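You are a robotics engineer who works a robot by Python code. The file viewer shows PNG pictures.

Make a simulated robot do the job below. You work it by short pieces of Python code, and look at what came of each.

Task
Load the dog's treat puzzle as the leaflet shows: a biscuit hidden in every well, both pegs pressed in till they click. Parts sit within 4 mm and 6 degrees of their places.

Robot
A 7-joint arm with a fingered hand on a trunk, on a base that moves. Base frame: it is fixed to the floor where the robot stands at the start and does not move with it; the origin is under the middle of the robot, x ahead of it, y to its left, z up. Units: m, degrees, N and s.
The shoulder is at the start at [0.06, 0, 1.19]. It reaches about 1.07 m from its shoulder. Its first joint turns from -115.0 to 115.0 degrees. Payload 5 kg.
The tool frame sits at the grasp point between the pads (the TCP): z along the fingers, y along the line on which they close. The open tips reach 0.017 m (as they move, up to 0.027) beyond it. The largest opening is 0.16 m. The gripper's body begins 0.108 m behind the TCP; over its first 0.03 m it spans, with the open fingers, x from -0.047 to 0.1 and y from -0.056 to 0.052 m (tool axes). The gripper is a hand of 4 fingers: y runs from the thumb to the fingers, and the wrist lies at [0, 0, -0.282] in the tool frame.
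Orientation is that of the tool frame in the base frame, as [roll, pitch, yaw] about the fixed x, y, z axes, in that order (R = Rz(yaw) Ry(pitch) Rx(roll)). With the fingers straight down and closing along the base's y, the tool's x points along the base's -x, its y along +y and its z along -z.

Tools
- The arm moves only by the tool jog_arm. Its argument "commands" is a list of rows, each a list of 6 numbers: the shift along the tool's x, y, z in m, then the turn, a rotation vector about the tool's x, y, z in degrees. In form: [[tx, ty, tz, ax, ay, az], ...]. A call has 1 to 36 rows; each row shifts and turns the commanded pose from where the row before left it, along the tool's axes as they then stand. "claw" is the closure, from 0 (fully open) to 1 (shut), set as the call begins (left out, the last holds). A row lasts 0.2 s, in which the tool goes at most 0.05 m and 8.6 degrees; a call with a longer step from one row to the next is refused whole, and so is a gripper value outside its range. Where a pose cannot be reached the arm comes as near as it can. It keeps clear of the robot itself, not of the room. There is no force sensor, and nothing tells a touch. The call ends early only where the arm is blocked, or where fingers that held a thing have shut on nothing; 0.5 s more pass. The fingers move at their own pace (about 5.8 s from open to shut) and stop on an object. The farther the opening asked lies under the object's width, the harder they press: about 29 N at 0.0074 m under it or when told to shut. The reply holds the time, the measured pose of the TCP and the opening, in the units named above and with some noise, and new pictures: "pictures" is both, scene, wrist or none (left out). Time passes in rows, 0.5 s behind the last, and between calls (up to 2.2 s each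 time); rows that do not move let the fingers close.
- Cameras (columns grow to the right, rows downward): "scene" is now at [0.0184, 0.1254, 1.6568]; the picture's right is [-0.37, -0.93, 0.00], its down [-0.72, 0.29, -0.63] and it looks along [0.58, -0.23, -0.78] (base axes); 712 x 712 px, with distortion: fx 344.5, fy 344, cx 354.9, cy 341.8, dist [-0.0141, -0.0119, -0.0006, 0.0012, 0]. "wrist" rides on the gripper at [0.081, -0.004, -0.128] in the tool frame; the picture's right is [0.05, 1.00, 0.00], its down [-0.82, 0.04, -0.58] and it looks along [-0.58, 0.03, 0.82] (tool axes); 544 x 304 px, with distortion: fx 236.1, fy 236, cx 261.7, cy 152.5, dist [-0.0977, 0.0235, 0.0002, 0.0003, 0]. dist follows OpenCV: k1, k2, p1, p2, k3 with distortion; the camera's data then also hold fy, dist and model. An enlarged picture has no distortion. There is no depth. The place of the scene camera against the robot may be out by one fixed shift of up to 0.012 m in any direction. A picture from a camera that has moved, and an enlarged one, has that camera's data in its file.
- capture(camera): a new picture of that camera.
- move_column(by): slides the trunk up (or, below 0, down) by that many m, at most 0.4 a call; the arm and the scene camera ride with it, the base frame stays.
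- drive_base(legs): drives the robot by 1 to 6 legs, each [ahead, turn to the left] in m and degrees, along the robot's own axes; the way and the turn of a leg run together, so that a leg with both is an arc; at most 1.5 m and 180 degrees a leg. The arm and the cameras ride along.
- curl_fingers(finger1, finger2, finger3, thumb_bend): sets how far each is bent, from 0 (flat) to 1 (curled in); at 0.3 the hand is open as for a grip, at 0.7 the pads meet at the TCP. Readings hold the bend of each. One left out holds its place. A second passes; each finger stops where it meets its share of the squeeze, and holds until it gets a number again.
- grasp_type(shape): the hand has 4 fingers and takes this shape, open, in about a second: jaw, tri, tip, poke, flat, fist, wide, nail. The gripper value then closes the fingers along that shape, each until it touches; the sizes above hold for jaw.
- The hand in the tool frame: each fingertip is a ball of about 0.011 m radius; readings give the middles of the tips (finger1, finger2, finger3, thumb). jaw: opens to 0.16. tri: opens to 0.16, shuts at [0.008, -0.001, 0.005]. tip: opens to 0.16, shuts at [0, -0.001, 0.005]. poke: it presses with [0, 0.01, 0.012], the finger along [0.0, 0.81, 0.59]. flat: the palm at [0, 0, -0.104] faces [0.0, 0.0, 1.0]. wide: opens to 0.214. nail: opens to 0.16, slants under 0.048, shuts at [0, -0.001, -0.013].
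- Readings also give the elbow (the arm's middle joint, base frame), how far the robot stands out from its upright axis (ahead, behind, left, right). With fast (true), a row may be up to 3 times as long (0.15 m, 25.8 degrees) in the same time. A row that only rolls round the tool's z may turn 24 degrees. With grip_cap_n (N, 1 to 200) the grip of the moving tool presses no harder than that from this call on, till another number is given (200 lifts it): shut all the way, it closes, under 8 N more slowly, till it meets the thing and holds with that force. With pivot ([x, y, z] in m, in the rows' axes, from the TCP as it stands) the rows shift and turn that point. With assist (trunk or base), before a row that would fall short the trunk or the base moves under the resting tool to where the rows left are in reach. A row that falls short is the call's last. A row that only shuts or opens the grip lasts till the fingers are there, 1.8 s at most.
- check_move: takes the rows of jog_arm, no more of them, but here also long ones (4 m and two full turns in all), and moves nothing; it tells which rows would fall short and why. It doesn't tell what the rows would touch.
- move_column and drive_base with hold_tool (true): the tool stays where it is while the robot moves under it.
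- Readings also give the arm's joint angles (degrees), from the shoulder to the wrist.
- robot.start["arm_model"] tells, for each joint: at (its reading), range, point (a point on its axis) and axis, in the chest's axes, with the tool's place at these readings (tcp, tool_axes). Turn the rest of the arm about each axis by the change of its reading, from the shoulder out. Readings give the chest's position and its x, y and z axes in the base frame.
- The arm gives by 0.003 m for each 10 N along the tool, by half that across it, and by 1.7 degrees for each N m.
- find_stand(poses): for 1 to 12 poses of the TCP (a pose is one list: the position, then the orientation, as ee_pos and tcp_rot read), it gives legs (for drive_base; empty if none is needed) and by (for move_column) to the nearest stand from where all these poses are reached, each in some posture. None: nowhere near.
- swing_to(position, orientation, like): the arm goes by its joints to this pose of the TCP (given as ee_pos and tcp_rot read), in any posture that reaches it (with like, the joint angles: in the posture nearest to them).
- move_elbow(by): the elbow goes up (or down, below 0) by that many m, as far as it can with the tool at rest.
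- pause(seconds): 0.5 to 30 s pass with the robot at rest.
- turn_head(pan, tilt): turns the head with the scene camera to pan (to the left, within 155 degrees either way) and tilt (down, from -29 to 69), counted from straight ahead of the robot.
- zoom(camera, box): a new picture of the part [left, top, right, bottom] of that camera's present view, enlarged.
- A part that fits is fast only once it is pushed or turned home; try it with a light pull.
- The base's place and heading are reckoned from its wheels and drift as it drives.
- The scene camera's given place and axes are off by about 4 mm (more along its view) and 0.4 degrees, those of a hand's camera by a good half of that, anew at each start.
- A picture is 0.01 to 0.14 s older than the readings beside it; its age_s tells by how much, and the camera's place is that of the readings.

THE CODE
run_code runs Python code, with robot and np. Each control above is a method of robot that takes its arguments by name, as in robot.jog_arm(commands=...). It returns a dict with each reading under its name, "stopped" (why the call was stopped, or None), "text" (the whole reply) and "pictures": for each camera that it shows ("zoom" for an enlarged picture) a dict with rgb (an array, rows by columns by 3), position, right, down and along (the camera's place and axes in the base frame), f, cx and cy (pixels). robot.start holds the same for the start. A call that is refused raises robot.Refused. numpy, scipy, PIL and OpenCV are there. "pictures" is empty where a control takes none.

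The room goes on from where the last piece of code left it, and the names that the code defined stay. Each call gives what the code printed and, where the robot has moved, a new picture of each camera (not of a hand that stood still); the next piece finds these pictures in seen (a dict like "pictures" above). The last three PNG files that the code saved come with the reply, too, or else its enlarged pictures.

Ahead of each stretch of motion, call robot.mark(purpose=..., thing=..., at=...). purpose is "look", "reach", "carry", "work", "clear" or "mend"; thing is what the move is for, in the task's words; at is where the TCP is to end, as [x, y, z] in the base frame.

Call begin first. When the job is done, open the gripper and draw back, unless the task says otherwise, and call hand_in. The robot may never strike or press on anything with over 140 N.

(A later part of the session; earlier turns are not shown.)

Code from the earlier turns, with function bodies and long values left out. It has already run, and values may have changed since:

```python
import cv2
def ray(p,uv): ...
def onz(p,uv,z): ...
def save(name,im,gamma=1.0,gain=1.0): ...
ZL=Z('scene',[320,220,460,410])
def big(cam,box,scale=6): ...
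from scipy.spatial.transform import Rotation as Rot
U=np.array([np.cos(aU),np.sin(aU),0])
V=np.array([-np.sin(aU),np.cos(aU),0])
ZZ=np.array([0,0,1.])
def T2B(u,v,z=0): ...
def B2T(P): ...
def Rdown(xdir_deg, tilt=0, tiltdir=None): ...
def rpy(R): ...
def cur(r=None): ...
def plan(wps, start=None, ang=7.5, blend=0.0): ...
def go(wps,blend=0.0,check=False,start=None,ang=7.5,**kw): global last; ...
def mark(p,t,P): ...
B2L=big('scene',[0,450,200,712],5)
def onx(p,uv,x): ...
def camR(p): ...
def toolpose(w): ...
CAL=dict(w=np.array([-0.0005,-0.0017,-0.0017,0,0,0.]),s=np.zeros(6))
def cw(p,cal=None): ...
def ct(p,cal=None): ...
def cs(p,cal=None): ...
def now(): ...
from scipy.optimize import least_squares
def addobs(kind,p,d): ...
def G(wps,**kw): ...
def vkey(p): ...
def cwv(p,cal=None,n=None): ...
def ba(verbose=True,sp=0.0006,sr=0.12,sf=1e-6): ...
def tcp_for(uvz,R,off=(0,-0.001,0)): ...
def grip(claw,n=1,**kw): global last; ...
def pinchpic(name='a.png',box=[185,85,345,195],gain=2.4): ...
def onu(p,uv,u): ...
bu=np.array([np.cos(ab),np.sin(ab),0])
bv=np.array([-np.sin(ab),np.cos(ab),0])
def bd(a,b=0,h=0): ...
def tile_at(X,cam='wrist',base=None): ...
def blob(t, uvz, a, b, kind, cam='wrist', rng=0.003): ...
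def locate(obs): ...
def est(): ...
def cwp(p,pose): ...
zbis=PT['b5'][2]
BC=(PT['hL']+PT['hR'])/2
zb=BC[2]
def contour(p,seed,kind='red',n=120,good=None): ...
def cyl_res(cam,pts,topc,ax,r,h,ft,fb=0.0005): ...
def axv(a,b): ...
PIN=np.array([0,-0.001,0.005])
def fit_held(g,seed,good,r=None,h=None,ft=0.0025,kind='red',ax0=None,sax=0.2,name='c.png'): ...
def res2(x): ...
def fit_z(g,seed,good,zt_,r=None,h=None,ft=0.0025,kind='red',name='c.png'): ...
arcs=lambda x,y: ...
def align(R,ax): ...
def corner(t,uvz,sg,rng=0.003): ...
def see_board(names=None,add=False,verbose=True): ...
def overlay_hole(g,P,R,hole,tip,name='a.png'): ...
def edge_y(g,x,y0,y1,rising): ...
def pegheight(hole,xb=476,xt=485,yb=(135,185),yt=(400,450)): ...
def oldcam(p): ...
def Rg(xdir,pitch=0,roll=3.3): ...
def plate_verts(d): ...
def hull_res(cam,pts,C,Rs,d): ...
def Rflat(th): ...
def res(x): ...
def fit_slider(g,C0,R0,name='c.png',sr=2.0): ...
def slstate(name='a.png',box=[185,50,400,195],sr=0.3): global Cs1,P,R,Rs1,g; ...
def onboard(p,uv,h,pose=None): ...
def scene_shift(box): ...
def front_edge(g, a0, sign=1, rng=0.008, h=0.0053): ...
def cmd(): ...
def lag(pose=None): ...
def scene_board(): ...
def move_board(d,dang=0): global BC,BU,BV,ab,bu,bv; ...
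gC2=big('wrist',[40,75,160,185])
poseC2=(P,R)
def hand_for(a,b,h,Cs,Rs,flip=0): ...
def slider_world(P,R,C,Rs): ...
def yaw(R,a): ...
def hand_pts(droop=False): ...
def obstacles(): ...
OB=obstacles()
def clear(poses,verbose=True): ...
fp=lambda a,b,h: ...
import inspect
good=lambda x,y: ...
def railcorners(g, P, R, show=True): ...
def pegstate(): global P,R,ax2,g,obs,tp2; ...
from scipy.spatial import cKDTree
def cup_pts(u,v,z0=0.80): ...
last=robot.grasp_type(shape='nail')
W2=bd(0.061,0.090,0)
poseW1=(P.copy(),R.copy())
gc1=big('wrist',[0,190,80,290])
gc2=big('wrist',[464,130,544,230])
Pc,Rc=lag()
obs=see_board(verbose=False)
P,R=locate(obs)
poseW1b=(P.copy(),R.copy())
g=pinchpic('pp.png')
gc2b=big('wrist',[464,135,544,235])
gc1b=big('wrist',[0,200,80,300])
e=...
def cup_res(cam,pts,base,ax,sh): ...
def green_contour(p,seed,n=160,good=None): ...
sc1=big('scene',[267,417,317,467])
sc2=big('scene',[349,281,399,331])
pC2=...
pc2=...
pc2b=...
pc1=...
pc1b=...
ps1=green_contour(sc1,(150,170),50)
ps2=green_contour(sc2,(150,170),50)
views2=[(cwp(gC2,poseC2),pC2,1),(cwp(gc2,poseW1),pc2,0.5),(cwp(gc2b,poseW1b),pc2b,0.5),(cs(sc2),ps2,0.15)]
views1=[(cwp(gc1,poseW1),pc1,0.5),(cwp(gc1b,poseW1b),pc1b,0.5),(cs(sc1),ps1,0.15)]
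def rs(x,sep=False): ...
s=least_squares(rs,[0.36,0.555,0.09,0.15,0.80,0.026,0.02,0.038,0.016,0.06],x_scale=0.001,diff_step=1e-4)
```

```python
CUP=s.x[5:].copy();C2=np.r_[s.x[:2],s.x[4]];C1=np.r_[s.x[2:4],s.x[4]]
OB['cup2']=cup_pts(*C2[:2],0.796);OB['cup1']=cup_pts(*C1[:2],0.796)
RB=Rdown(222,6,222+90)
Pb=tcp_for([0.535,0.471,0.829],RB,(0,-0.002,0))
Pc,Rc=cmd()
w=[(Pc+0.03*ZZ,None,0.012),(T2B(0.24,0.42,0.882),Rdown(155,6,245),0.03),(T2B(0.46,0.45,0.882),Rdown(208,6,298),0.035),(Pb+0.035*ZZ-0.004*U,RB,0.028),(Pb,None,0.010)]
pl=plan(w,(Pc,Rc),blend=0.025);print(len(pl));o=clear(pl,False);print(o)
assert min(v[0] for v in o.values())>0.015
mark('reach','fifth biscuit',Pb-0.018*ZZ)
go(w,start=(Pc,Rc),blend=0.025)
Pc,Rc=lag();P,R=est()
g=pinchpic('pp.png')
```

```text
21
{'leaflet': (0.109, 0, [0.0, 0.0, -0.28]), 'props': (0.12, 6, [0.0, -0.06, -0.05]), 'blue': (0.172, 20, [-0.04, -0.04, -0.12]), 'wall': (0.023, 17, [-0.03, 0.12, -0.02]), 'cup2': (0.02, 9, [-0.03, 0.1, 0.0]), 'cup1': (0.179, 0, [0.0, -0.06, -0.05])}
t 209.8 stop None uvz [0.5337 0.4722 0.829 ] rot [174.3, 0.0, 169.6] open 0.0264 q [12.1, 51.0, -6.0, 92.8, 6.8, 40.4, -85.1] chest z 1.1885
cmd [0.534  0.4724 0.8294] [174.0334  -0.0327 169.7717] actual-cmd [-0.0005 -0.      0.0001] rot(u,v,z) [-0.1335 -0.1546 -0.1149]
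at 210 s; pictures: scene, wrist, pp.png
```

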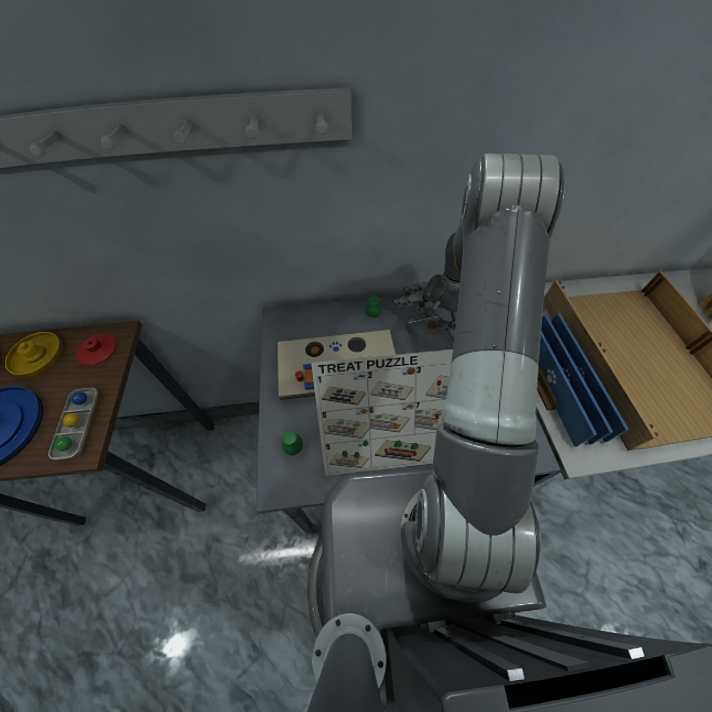

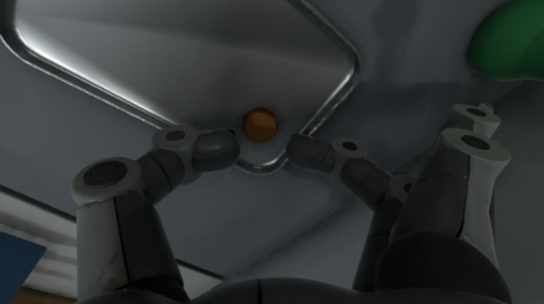

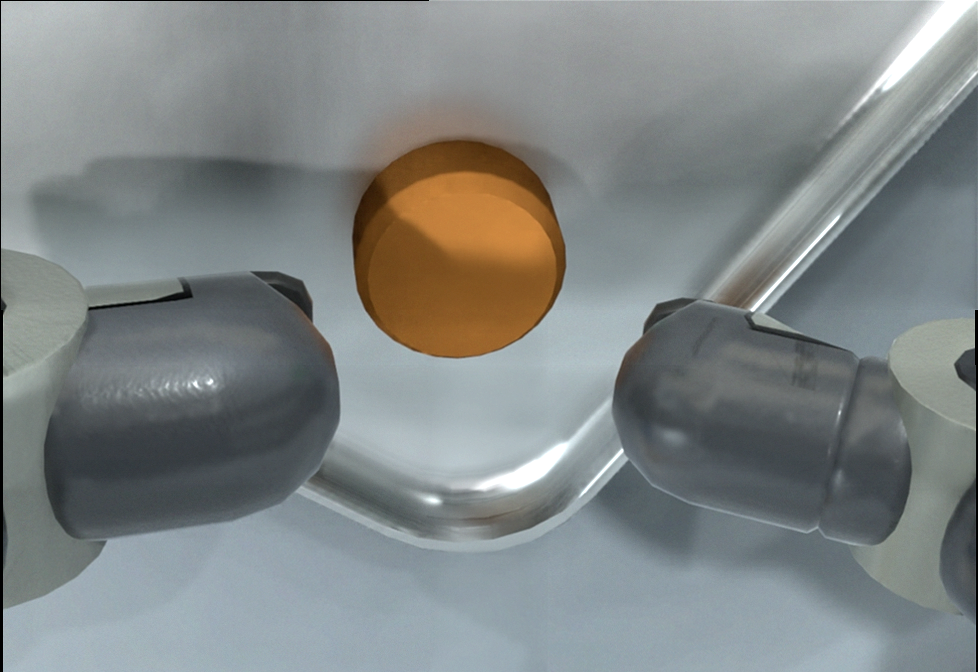

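```python
X=B2T(onz(cwp(g,(P,R)),[462,273.5],zbis))[0];print(X)
Pt=tcp_for([X[0],X[1],zbis-0.0038],RB,(0,-0.0015,0))+(Pc-P)*0.5;print(B2T(Pt),B2T(P),B2T(Pc))
go([(Pt+0.006*ZZ,RB,0.0065),(Pt,RB,0.003)],start=(Pc,Rc))
Pc,Rc=lag();P,R=est()
g=pinchpic('pp.png')
```

```text
[0.535  0.4722 0.8147]
[0.5343 0.4733 0.811 ] [0.5335 0.4723 0.8295] [0.534  0.4724 0.8294]
t 210.8 stop None uvz [0.5342 0.4723 0.8106] rot [174.3, 0.1, 169.6] open 0.0264 q [12.6, 53.1, -5.5, 92.1, 7.4, 38.7, -85.0] chest z 1.1885
cmd [0.5343 0.4732 0.8109] [173.9301  -0.025  169.7827] actual-cmd [ 0.0002  0.0003 -0.0001] rot(u,v,z) [-0.2366 -0.2085 -0.169 ]
at 211 s; pictures: scene, wrist, pp.png
```

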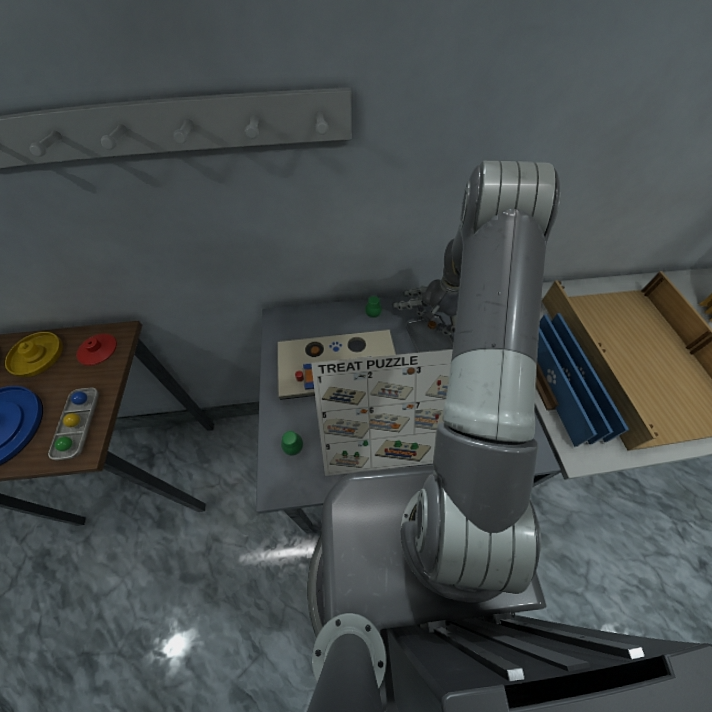

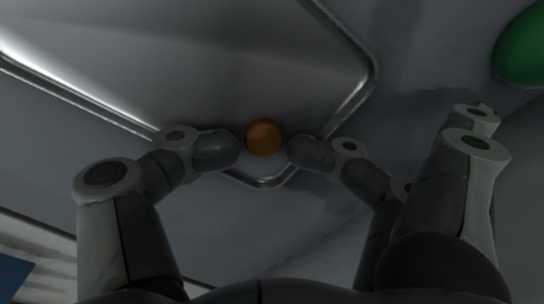

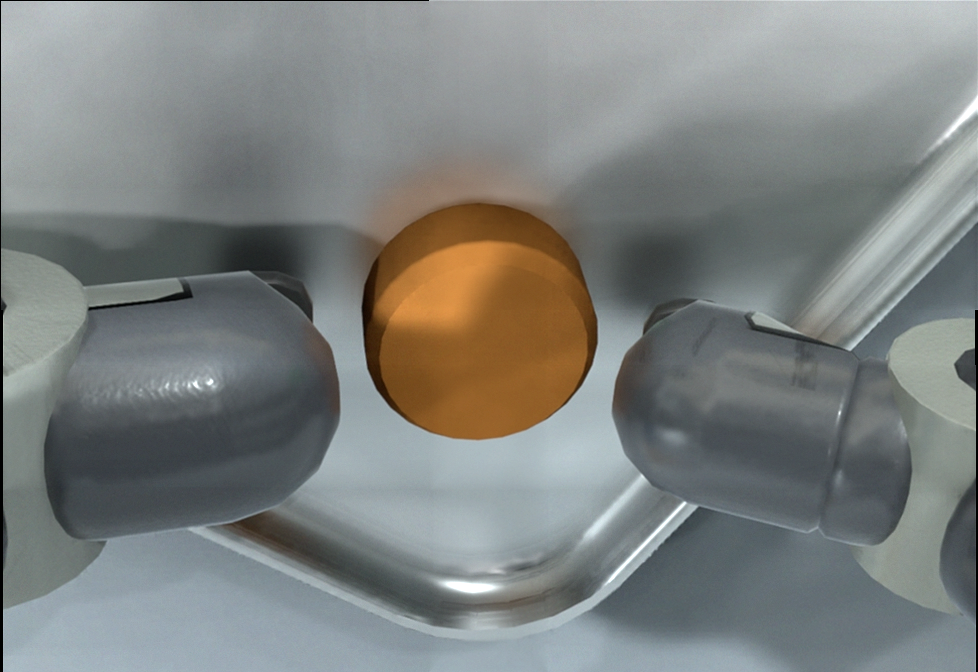

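```python
grip(0.924,grip_cap_n=8)
mark('carry','fifth biscuit',T2B(*W2))
Pc,Rc=lag()
go([(Pc+0.024*ZZ,None,0.008)],start=(Pc,Rc))
Pc,Rc=lag();P,R=est()
g=pinchpic('pp.png')
```

```text
t 212.1 stop None uvz [0.5349 0.472  0.8117] rot [174.3, 0.1, 169.6] open 0.0145 q [12.6, 53.0, -5.5, 92.1, 7.4, 38.7, -85.0] chest z 1.1885
[0.0001, 0.0155, -0.012] [0.0004, -0.022, -0.0142] [0.11, 0.72, 0.11, 0.56]
cmd [0.5341 0.4731 0.8109] [173.989   -0.0162 169.89  ] actual-cmd [0.0007 0.0001 0.0007] rot(u,v,z) [-0.188  -0.1784 -0.2667]
t 213.2 stop None uvz [0.5341 0.473  0.8351] rot [174.2, 0.1, 169.6] open 0.0128 q [12.3, 50.3, -5.9, 93.0, 6.3, 40.8, -84.9] chest z 1.1884
cmd [0.5342 0.4731 0.8351] [173.9675   0.0027 169.7987] actual-cmd [ 0.0001  0.0003 -0.0001] rot(u,v,z) [-0.1773 -0.2121 -0.1736]
at 213 s; pictures: scene, wrist, pp.png
```

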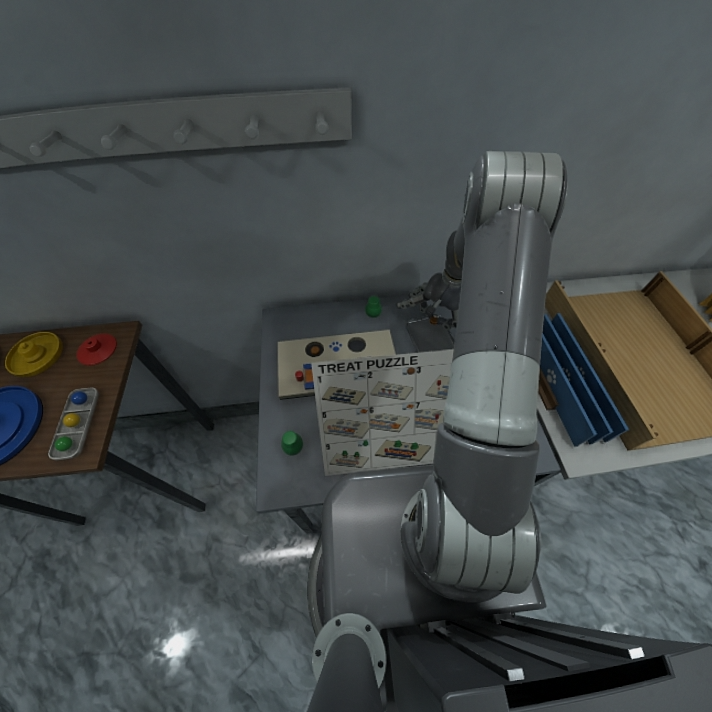

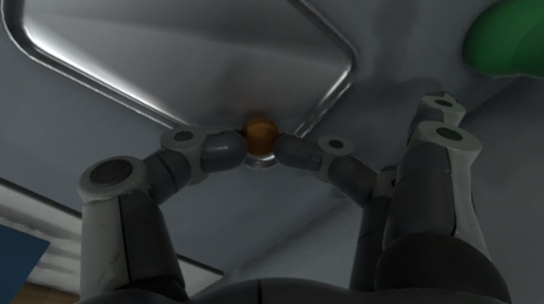

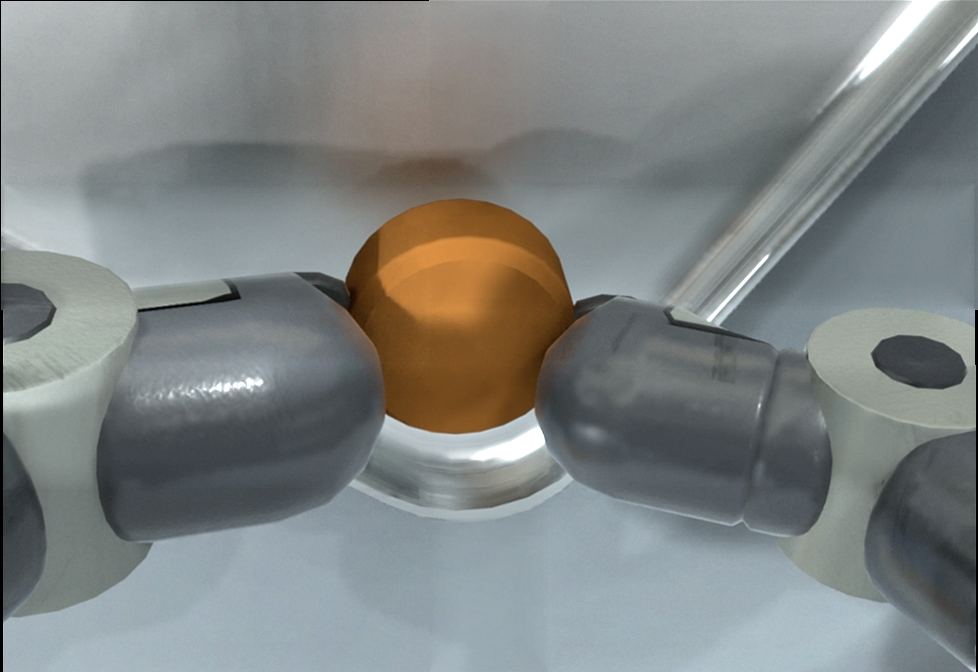

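```python
off=onz(ct(g),[464,346],-0.004)[0];print(off,last['fingertips'])
gc2c=big('wrist',[450,0,544,90]);posec2c=(P.copy(),R.copy())
Pw=tcp_for(W2+[0,0,0.026],RB,off)
w=[(T2B(0.518,0.445,0.866),None,0.016),(T2B(0.46,0.415,0.878),None,0.028),(T2B(0.37,0.415,0.878),None,0.033),(Pw+0.015*ZZ+0.01*U,RB,0.025),(Pw,None,0.009)]
pl=plan(w,(Pc,Rc),blend=0.025);print(len(pl));o=clear(pl,False);print(o)
assert min(v[0] for v in o.values())>0.015
go(w,start=(Pc,Rc),blend=0.025)
Pc,Rc=lag();P,R=est()
obs=see_board()
g=pinchpic('pp.png')
```

```text
[ 0.0007 -0.0024 -0.004 ] [[0.03, 0.1083, -0.0004], [-0.0006, 0.0156, -0.0114], [-0.0296, 0.1016, 0.0009], [0.0004, -0.022, -0.0142]]
15
{'leaflet': (0.115, 7, [0.08, -0.0, -0.13]), 'props': (0.128, 14, [0.08, -0.0, -0.13]), 'blue': (0.178, 0, [-0.04, -0.04, -0.12]), 'wall': (0.032, 0, [-0.03, 0.12, -0.02]), 'cup2': (0.03, 7, [-0.03, 0.1, 0.0]), 'cup1': (0.233, 14, [0.08, -0.0, -0.13])}
t 216.7 stop None uvz [0.2938 0.4248 0.8437] rot [174.0, -0.2, 170.0] open 0.0129 q [-13.5, 42.1, -7.2, 109.8, 13.2, 29.1, -62.7] chest z 1.1895
cmd [0.2933 0.4244 0.845 ] [174.048    0.0003 169.7665] actual-cmd [ 0.0012  0.0009 -0.0007] rot(u,v,z) [-0.0735  0.2114  0.2152]
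paw d [0.0013 0.0009]
p1 d [0.0012 0.0009]
p2 d [0.0012 0.001 ]
p3 d [0.0013 0.001 ]
p4 d [0.0014 0.0009]
bdFR d [0.0016 0.0012]
at 217 s; pictures: scene, wrist, pp.png
```

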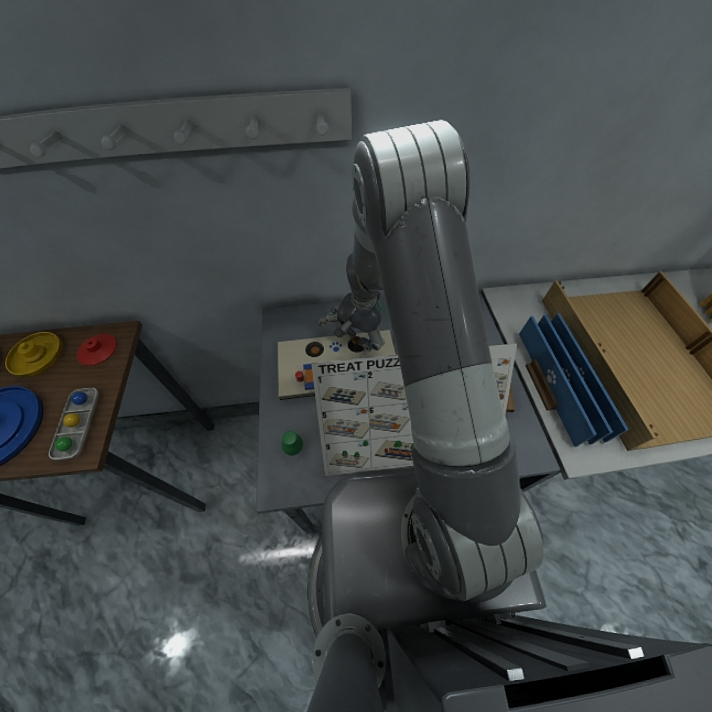

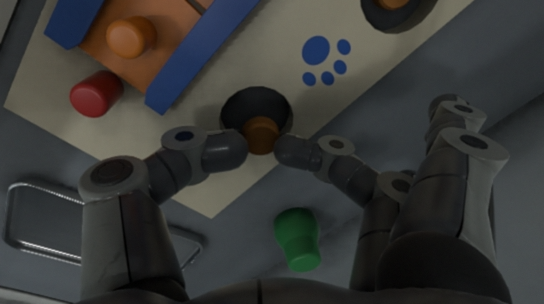

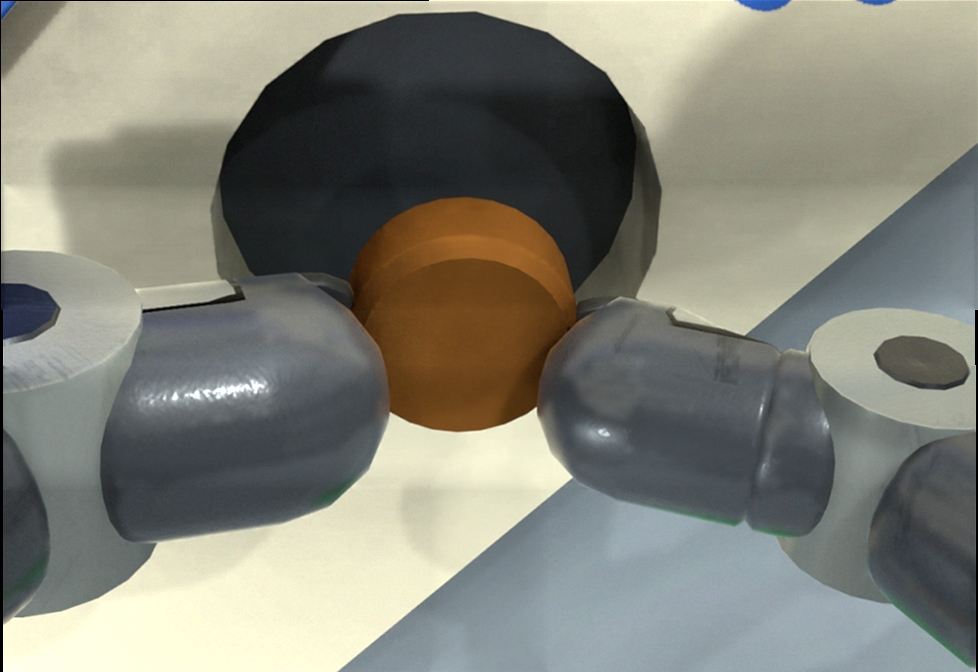

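```python
P,R=locate(obs);poseW2=(P.copy(),R.copy())
gc2d=big('wrist',[257,198,337,278])
e=onboard(g,[[397,14],[476,12],[547,32],[605,71],[645,127],[661,192],[655,257],[325,41],[267,86],[226,146],[211,211]],0)-[0.061,0.09]
s=least_squares(lambda x:np.linalg.norm(e-x[:2],axis=1)-x[2],[0,0,0.027]);print('well',s.x);W2m=bd(0.061+s.x[0],0.09+s.x[1],0)
off=onz(ct(g),[467,344],-0.004)[0]
d=B2T(P+R@off)-W2m;print(d)
Pt=Pc-d[0]*U-d[1]*V+(zb+0.0022-B2T(Pc)[2])*ZZ
for f in last['fingertips']:
    x=B2T(P+(Pt-Pc)+R@np.array(f));print((x-BC)@bu,(x-BC)@bv,x[2]-zb)
go([(Pt+0.007*ZZ,None,0.0065),(Pt,None,0.0035)],start=(Pc,Rc))
Pc,Rc=lag();P,R=est()
g=pinchpic('pp.png');save('c.png',gc2d['rgb'],gain=2.4)
```

```text
noise [-0.0014  0.0006 -0.0004] [-0.0151 -0.0067 -0.0439] max res 0.52 sd [0.0001 0.0001 0.0002] TCP [0.2938 0.4252 0.8445]
well [0.0003 0.0003 0.0271]
[-0.0003  0.0007  0.025 ]
-0.035485875894143475 0.15278430934675213 0.01692297471781934
0.0511200710943197 0.10375156897633821 0.01470705098287961
0.009513834882769849 0.19248463242163152 0.01690353907122899
0.07578967850592505 0.07524529670162725 0.013522605476614213
t 218.0 stop None uvz [0.2951 0.4241 0.8247] rot [174.0, -0.3, 170.0] open 0.0126 q [-12.6, 44.2, -6.1, 109.6, 14.2, 26.8, -62.7] chest z 1.1895
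cmd [0.2936 0.4234 0.8257] [173.9646  -0.0111 169.7529] actual-cmd [ 0.0008  0.0009 -0.0001] rot(u,v,z) [-0.1679  0.2315  0.285 ]
at 218 s; pictures: scene, wrist, pp.png, c.png
```

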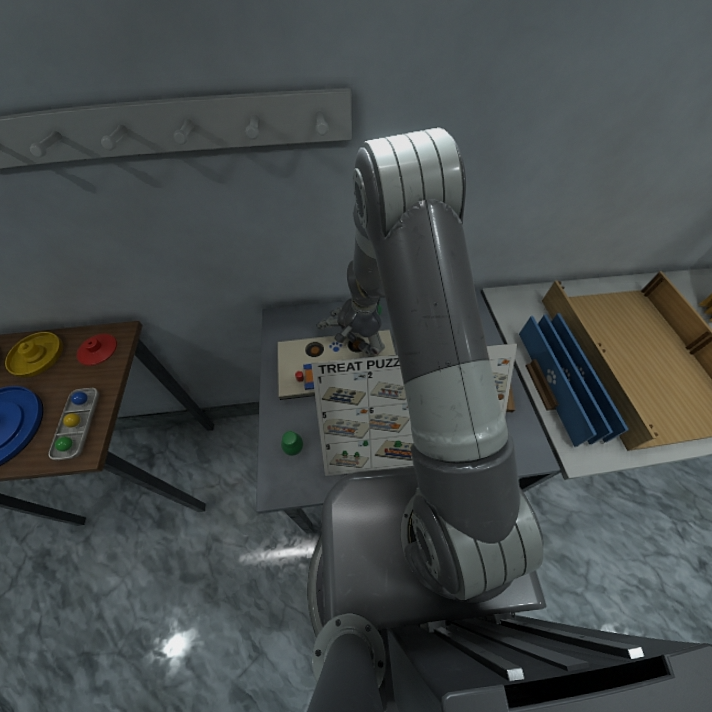

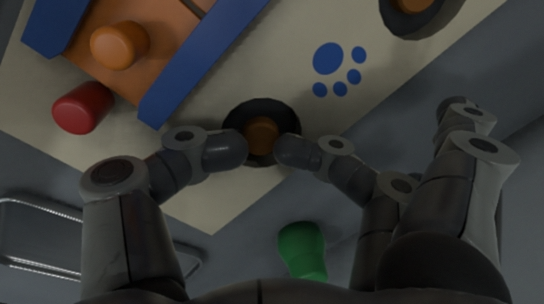

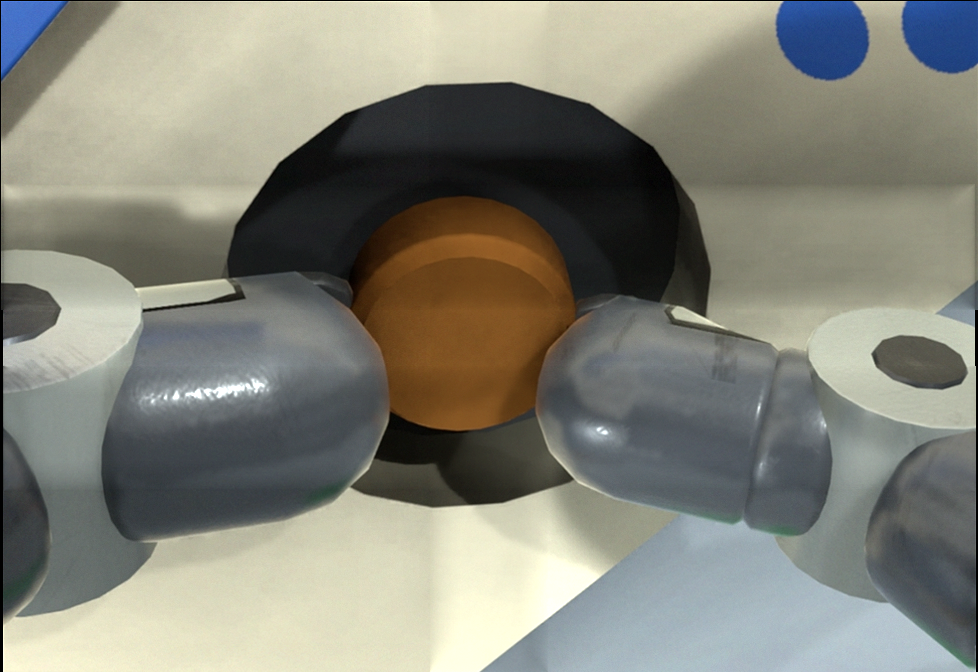

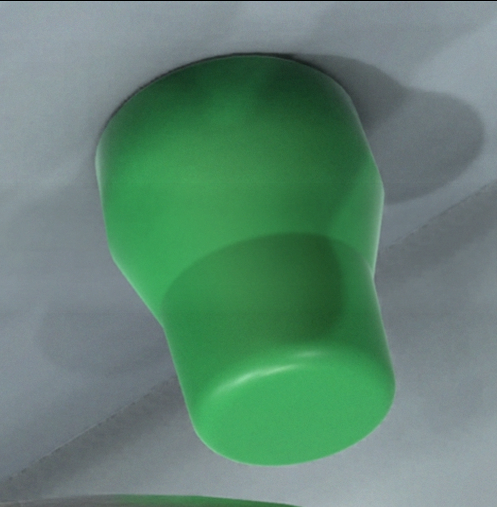

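```python
mark('clear','fifth biscuit',Pc+0.05*ZZ)
grip(0.83)
obs=see_board(verbose=False);P,R=locate(obs)
g=pinchpic('pp.png')
pc2d=np.array([[250,54],[200,61],[150,85],[110,122],[97,160],[103,215],[115,264],[145,305],[172,358],[186,408],[205,446],[240,462],[280,465],[330,453],[375,424],[394,390],[386,335],[378,298],[378,245],[383,205],[368,150],[350,100],[320,70],[290,58]],float)
views2.append((cwp(gc2d,poseW2),pc2d,1))
s=least_squares(rs,np.r_[C2[:2],C1,CUP],x_scale=0.001,diff_step=1e-4)
print(s.x,[np.sqrt((r**2).mean()).round(2) for r in rs(s.x,True)])
print('wall',B2T(onz(cwp(gc2d,poseW2),[[100,425],[440,222]],0.8005)))
print(B2L['rgb'].shape,ZL['rgb'].shape)
h_,w_=B2L['rgb'].shape[:2];save('b.png',B2L['rgb'][h_//3:],gain=1.6)
```

```text
t 219.3 stop None uvz [0.2951 0.424  0.8249] rot [174.0, -0.3, 170.0] open 0.0269 q [-12.6, 44.1, -6.1, 109.6, 14.2, 26.8, -62.7] chest z 1.1895
[0.0002, 0.024, -0.0105] [0.0001, -0.0268, -0.0141] [0.05, 0.68, 0.02, 0.53]
noise [-0.0003 -0.0008 -0.0005] [-0.0288 -0.0198 -0.0906] max res 0.71 sd [0.0001 0.0001 0.0002] TCP [0.2943 0.4235 0.8262]
[0.3677 0.5585 0.0974 0.1603 0.7994 0.0262 0.0164 0.0355 0.018  0.054 ] [np.float64(0.65), np.float64(0.38), np.float64(0.3), np.float64(0.14), np.float64(0.7), np.float64(0.15), np.float64(0.19), np.float64(0.2)]
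wall [[0.4525 0.61   0.8005]
 [0.3555 0.6128 0.8005]]
(1753, 1424, 3) (712, 712, 3)
at 219 s; pictures: scene, wrist, pp.png, b.png
```

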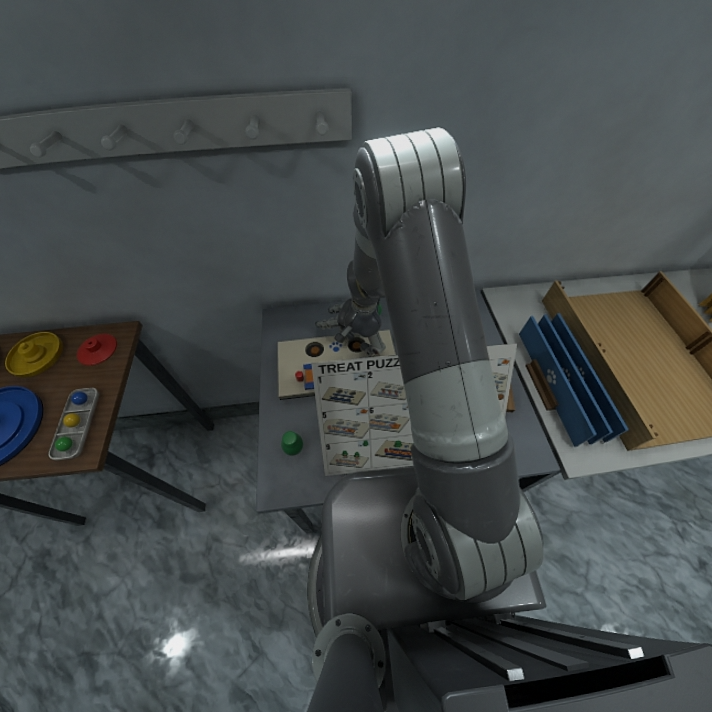

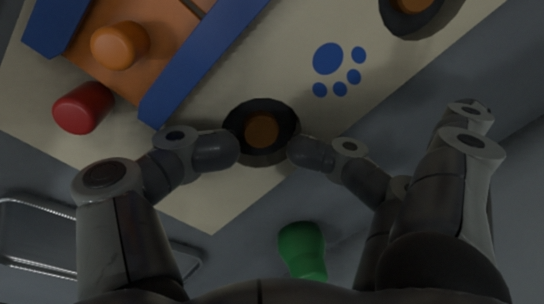

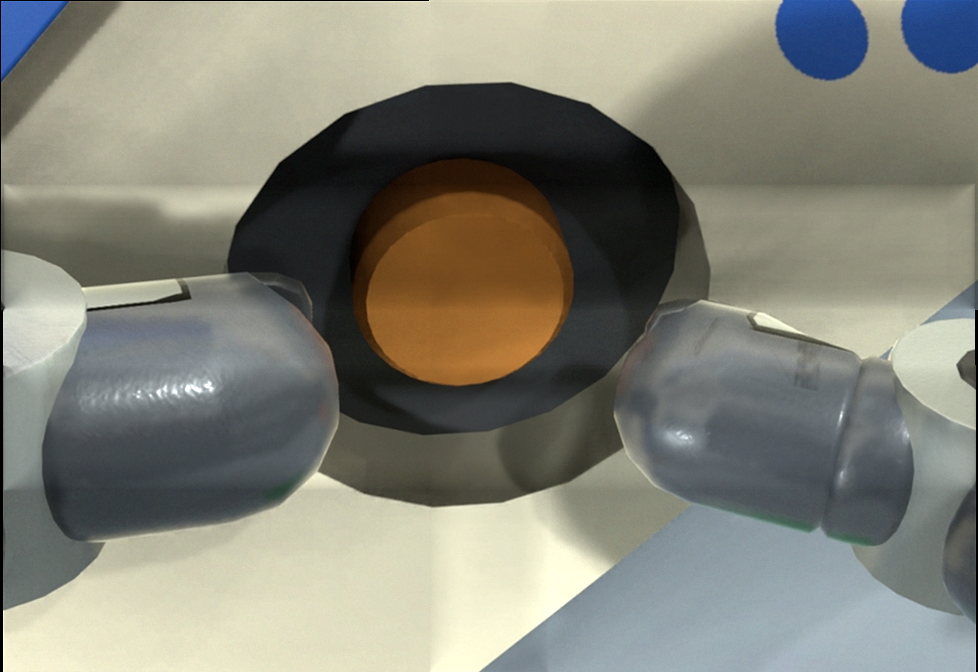

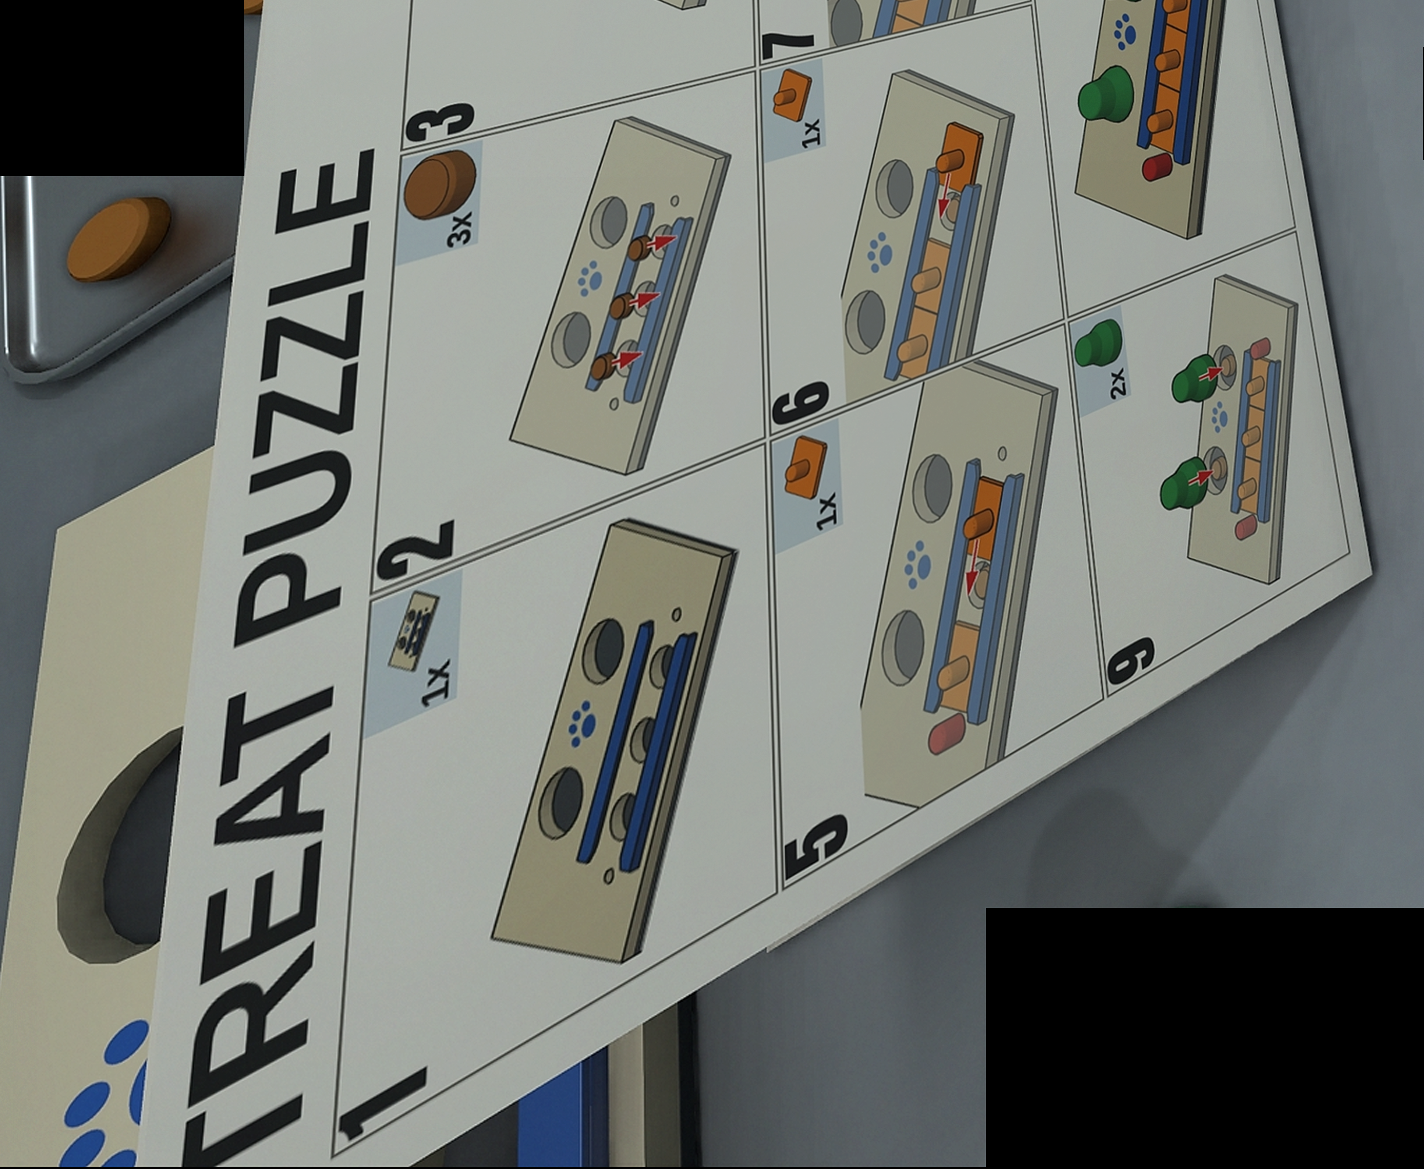

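```python
print('biscuit',onboard(g,[465,299],-0.003)-[0.061,0.09])
C2=np.array([0.3675,0.5585,0.80]);CUP=np.array([0.026,0.016,0.037,0.018,0.054])
OB['wall']=cKDTree(np.array([[u,0.612,z] for u in np.arange(0,0.8,0.008) for z in np.arange(0.8,1.3,0.008)]))
RC=Rg(278,8)
Pg=tcp_for(C2+[0,0,0.0465],RC,PIN)
mark('reach','far cup',Pg)
Pc,Rc=cmd()
Pm=T2B(0.312,0.45,0.885);Rm=Rg(240,3,5)
w1=[(Pc+0.025*ZZ,None,0.0125),(Pm,Rm,0.018)]
w2=[(Pg+0.045*ZZ-0.02*V-0.008*U,RC,0.008),(Pg+0.032*ZZ,RC,0.005)]
pl=plan(w1+w2,(Pc,Rc),blend=0.015)+[(Pg,RC)];print(len(pl));o=clear(pl,False);print(o)
assert min(v[0] for v in o.values())>0.008
go(w1+w2,start=(Pc,Rc),blend=0.015,check=True)
```

```text
biscuit [[ 0.0001 -0.    ]]
25
{'leaflet': (0.114, 0, [0.0, 0.0, -0.28]), 'props': (0.125, 0, [0.08, -0.0, -0.13]), 'blue': (0.356, 24, [0.04, -0.04, -0.12]), 'wall': (0.009, 24, [-0.05, 0.0, -0.18]), 'cup2': (-0.008, 24, [0.0, 0.03, 0.0]), 'cup1': (0.229, 0, [0.08, -0.0, -0.13])}
Traceback (most recent call last):
  File "code130", line 12, in <module>
    assert min(v[0] for v in o.values())>0.008
           ^^^^^^^^^^^^^^^^^^^^^^^^^^^^^^^^^^^
AssertionError
at 219 s; pictures: scene, wrist
```

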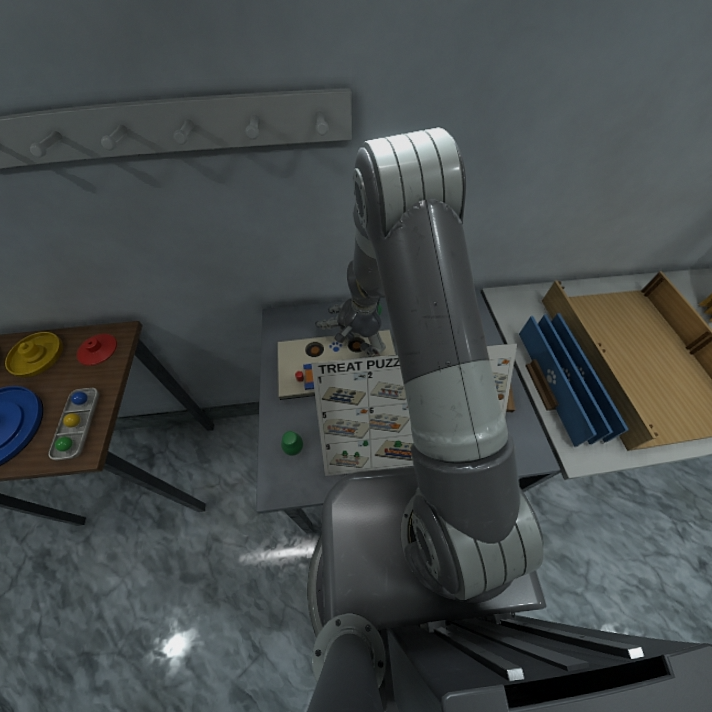

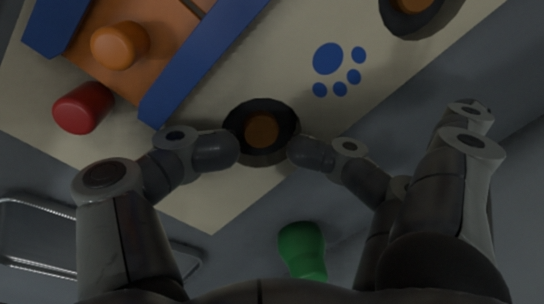

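```python
OB.pop('cup2')
RC=Rg(278,12)
Pg=tcp_for(C2+[0,0,0.0465],RC,PIN)
w2=[(Pg+0.045*ZZ-0.02*V-0.008*U,RC,0.008),(Pg+0.032*ZZ,RC,0.005)]
pl=plan(w1+w2,(Pc,Rc),blend=0.015)+[(Pg,RC),(tcp_for(W2+[0,0,0.07],RC,PIN),RC)];print(len(pl));o=clear(pl,False);print(o)
go(w1+w2+[(Pg,RC,0.01)],start=(Pc,Rc),blend=0.015,check=True)
print([j['range'] for j in robot.start['arm_model']['joints']] if 'joints' in robot.start['arm_model'] else robot.start['arm_model'])
```

```text
26
{'leaflet': (0.086, 25, [0.08, -0.0, -0.13]), 'props': (0.112, 25, [0.08, -0.0, -0.13]), 'blue': (0.352, 24, [0.04, -0.04, -0.12]), 'wall': (0.022, 24, [-0.05, 0.0, -0.18]), 'cup1': (0.199, 25, [0.03, 0.12, -0.02])}
28 every row is in reach
fingertips at the last pose, as now bent (base frame): [[0.836, 0.072, 0.862], [0.926, 0.026, 0.864], [0.874, 0.115, 0.879], [0.963, -0.009, 0.864]]
{'at': [40.47, 6.78, 2.32, 116.77, -18.41, 66.21, -146.03], 'range': [[-112.0, 112.0], [-18.0, 155.0], [-147.0, 147.0], [2.0, 147.0], [-164.0, 164.0], [-164.0, 164.0], [-172.0, 172.0]], 'point': [[0.06, 0.0, -0.0999], [0.06, 0.0, 0.0001], [0.0704, -0.0089, 0.1153], [0.1256, -0.0539, 0.3796], [0.2253, -0.132, 0.343], [0.4009, -0.2691, 0.1953], [0.4009, -0.2691, 0.1253]], 'axis': [[0.0, 0.0, -1.0], [0.649, 0.7608, 0.0], [0.0898, -0.0766, 0.993], [0.6179, 0.7863, 0.0048], [0.657, -0.5129, -0.5525], [0.7181, 0.4837, -0.5004], [-0.0001, -0.0002, -1.0]], 'slides': [False, False, False, False, False, False, False], 'tcp': [0.4009, -0.2692, -0.0864], 'tool_axes': [[-1.0, 0.0, 0.0001], [0.0, 1.0, -0.0002], [-0.0001, -0.0002, -1.0]]}
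at 219 s; pictures: scene, wrist
```

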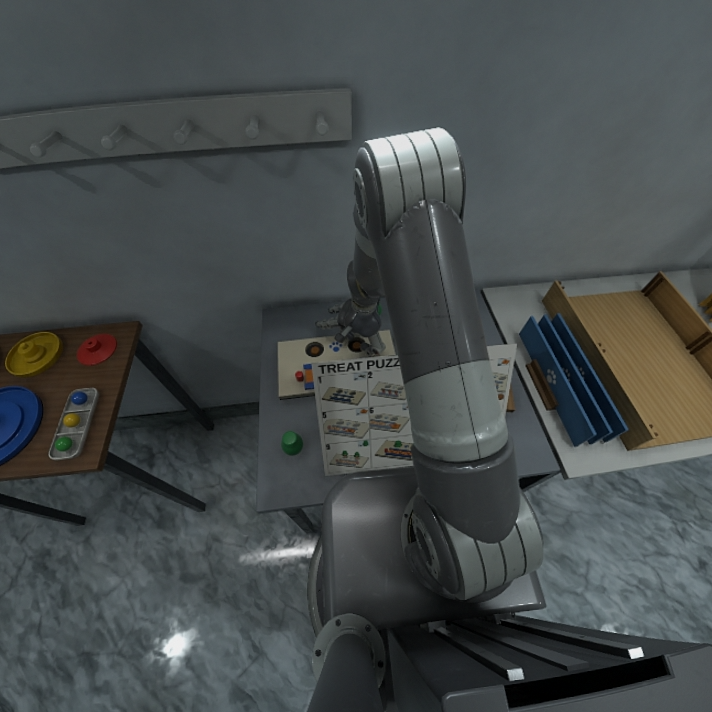

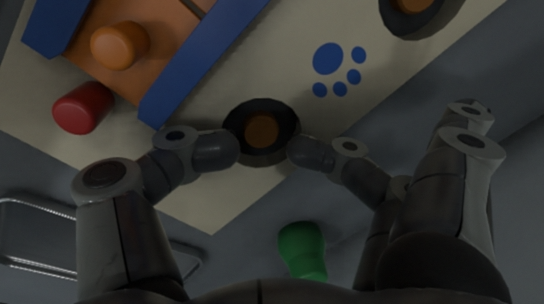

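```python
mark('reach','far cup',Pg)
go(w1,start=(Pc,Rc),blend=0.015)
last=robot.grasp_type(shape='tip');print(last['stopped'],last['fingertips'])
Pc,Rc=cmd()
go(w2,start=(Pc,Rc),blend=0.015,claw=0.69,grip_cap_n=15)
Pc,Rc=lag();P,R=est()
obs=see_board()
CB=[170,55,360,195]
g=pinchpic('pp.png',CB);print(last['fingertips'])
```

```text
t 220.8 stop None uvz [0.3124 0.4502 0.8851] rot [174.9, 3.2, -172.0] open 0.0268 q [-10.1, 38.8, -5.1, 106.7, 3.0, 34.3, -75.8] chest z 1.1895
None [[0.0309, 0.1239, -0.0138], [0.0006, 0.0888, 0.0069], [-0.0296, 0.1248, -0.0147], [0.0002, -0.0877, 0.0058]]
t 225.8 stop None uvz [0.368  0.5553 0.8823] rot [176.5, 11.7, -134.2] open 0.05 q [6.2, 47.8, 7.8, 89.9, -9.0, 36.9, -112.6] chest z 1.1895
cmd [0.3663 0.5572 0.8831] [ 176.6535   11.954  -134.2073] actual-cmd [-0.0109 -0.0973  0.1103] rot(u,v,z) [-60.0743  44.8991  32.7199]
[[0.0299, 0.1246, -0.0154], [0.0004, 0.0351, 0.0059], [-0.0296, 0.1248, -0.0147], [0.0, -0.0381, 0.004]]
at 226 s; pictures: scene, wrist, pp.png
```

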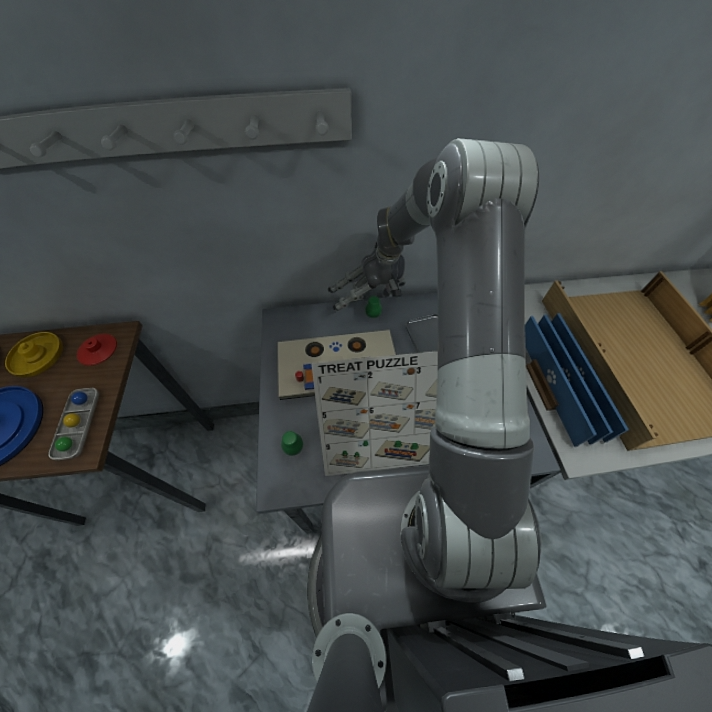

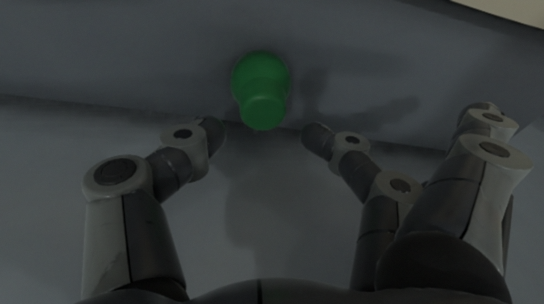

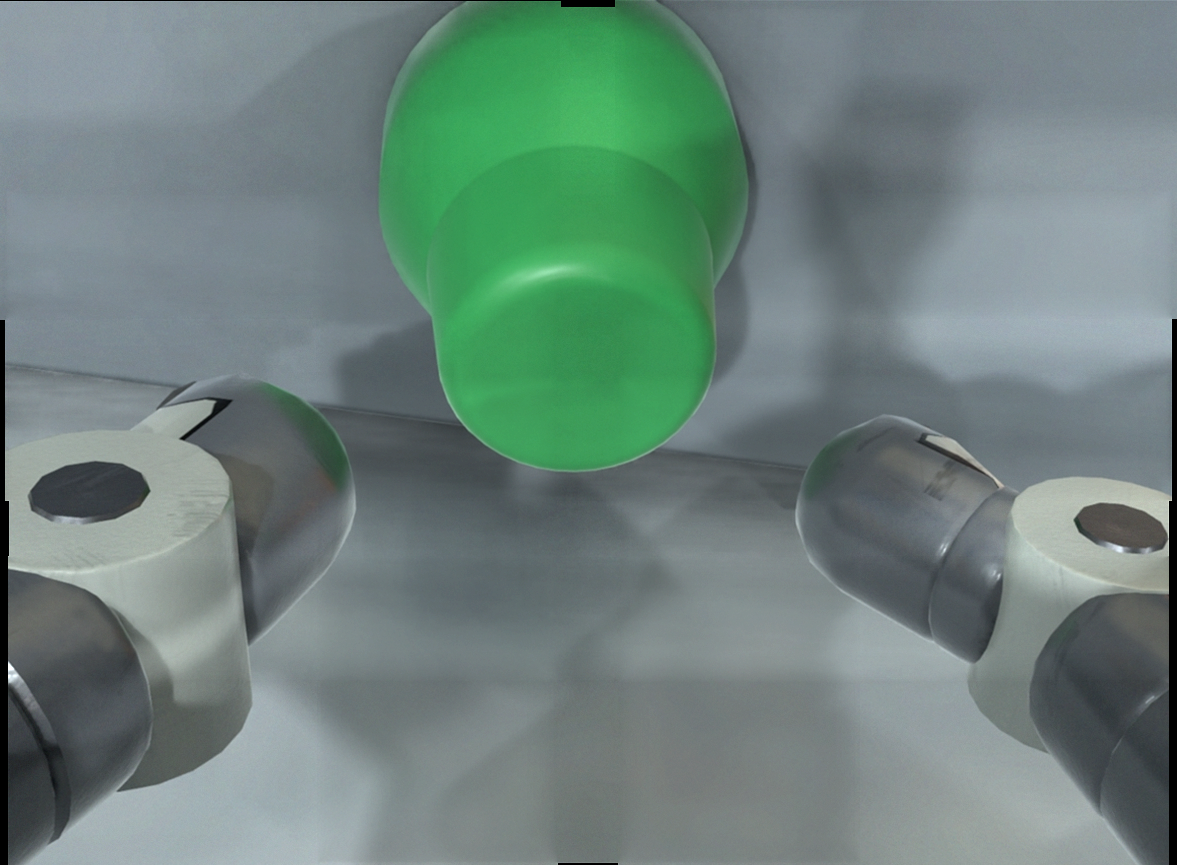

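```python
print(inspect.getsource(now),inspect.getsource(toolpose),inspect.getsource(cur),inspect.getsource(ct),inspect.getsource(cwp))
for i in range(3):
    a=now();print(B2T(a[0]),rpy(a[1]))
a=cur();print(B2T(a[0]),rpy(a[1]))
```

```text
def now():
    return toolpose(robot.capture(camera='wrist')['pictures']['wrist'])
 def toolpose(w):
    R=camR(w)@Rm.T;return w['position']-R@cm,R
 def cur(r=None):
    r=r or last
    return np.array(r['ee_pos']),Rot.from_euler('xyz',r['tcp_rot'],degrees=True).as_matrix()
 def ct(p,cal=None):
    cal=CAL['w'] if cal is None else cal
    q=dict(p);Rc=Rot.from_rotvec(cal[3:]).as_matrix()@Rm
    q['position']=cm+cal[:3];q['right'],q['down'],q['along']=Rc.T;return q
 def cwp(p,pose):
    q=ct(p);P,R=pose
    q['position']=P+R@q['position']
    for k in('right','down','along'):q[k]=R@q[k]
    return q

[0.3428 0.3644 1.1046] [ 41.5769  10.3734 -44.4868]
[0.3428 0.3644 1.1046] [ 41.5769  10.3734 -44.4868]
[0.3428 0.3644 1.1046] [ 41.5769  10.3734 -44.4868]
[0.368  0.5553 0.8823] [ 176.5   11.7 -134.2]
at 226 s; pictures: none, as the robot has not moved
```

```python
q_=views2[-1][0]
Rm=Rot.from_rotvec(CAL['w'][3:]).as_matrix().T@poseW2[1].T@np.stack([q_['right'],q_['down'],q_['along']],1);Rm_keep=Rm.copy();print(Rm.T)
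Pc,Rc=lag();P,R=est()
CB=[170,40,360,180]
g=pinchpic('pp.png',CB)
def green_contour(p,seed,n=160,good=None):
    im=cv2.GaussianBlur(p['rgb'].astype(np.float32),(0,0),0.8)+1;H_,W_=im.shape[:2]
    m=(im[...,1]/im[...,0]>1.22)&(im[...,1]/im[...,2]>1.06)&(im[...,1]>10)
    cn,_=cv2.findContours(cv2.morphologyEx(m.astype(np.uint8),cv2.MORPH_OPEN,np.ones((5,5))),cv2.RETR_EXTERNAL,cv2.CHAIN_APPROX_NONE)
    c=max(cn,key=lambda c:cv2.pointPolygonTest(c,(float(seed[0]),float(seed[1])),True))[:,0].astype(float)
    c=c[np.linspace(0,len(c)-1,n).astype(int)];c=c+0.8*(c-c.mean(0))/np.linalg.norm(c-c.mean(0),axis=1,keepdims=True)
    return c[[10<x<W_-10 and 10<y<H_-10 and (good is None or good(x,y)) for x,y in c]]
def showfit(p,c,r,name='c.png',gain=2.2):
    im=np.clip(p['rgb']*gain,0,255).astype(np.uint8).copy()
    for q,e in zip(c,r): cv2.circle(im,tuple(np.round(q).astype(int)),2,(0,255,255) if abs(e)<0.3 else (255,0,0),-1)
    save(name,im)
cam=cwp(g,(P,R));c=green_contour(g,(570,400))
f=lambda x:np.r_[cup_res(cam,c,T2B(x[0],x[1],0.8003),ZZ,x[2:])*1e3]
s=least_squares(f,np.r_[C2[:2],CUP],x_scale=0.001,diff_step=1e-4,loss='soft_l1',f_scale=0.2);print(s.x,np.abs(s.fun).mean());showfit(g,c,s.fun,'pp.png')
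vh=(cam,c)
```

```text
[[ 0.0513  0.9987  0.0004]
 [-0.8152  0.0422 -0.5776]
 [-0.5768  0.0293  0.8163]]
cmd [0.3663 0.5572 0.8831] [ 176.6535   11.954  -134.2073] actual-cmd [ 0.0009 -0.0011  0.    ] rot(u,v,z) [-0.2529  0.1848  0.0121]
[0.366  0.5582 0.0263 0.0161 0.0372 0.0176 0.0538] 0.08023532956092876
at 226 s; pictures: scene, wrist, pp.png
```

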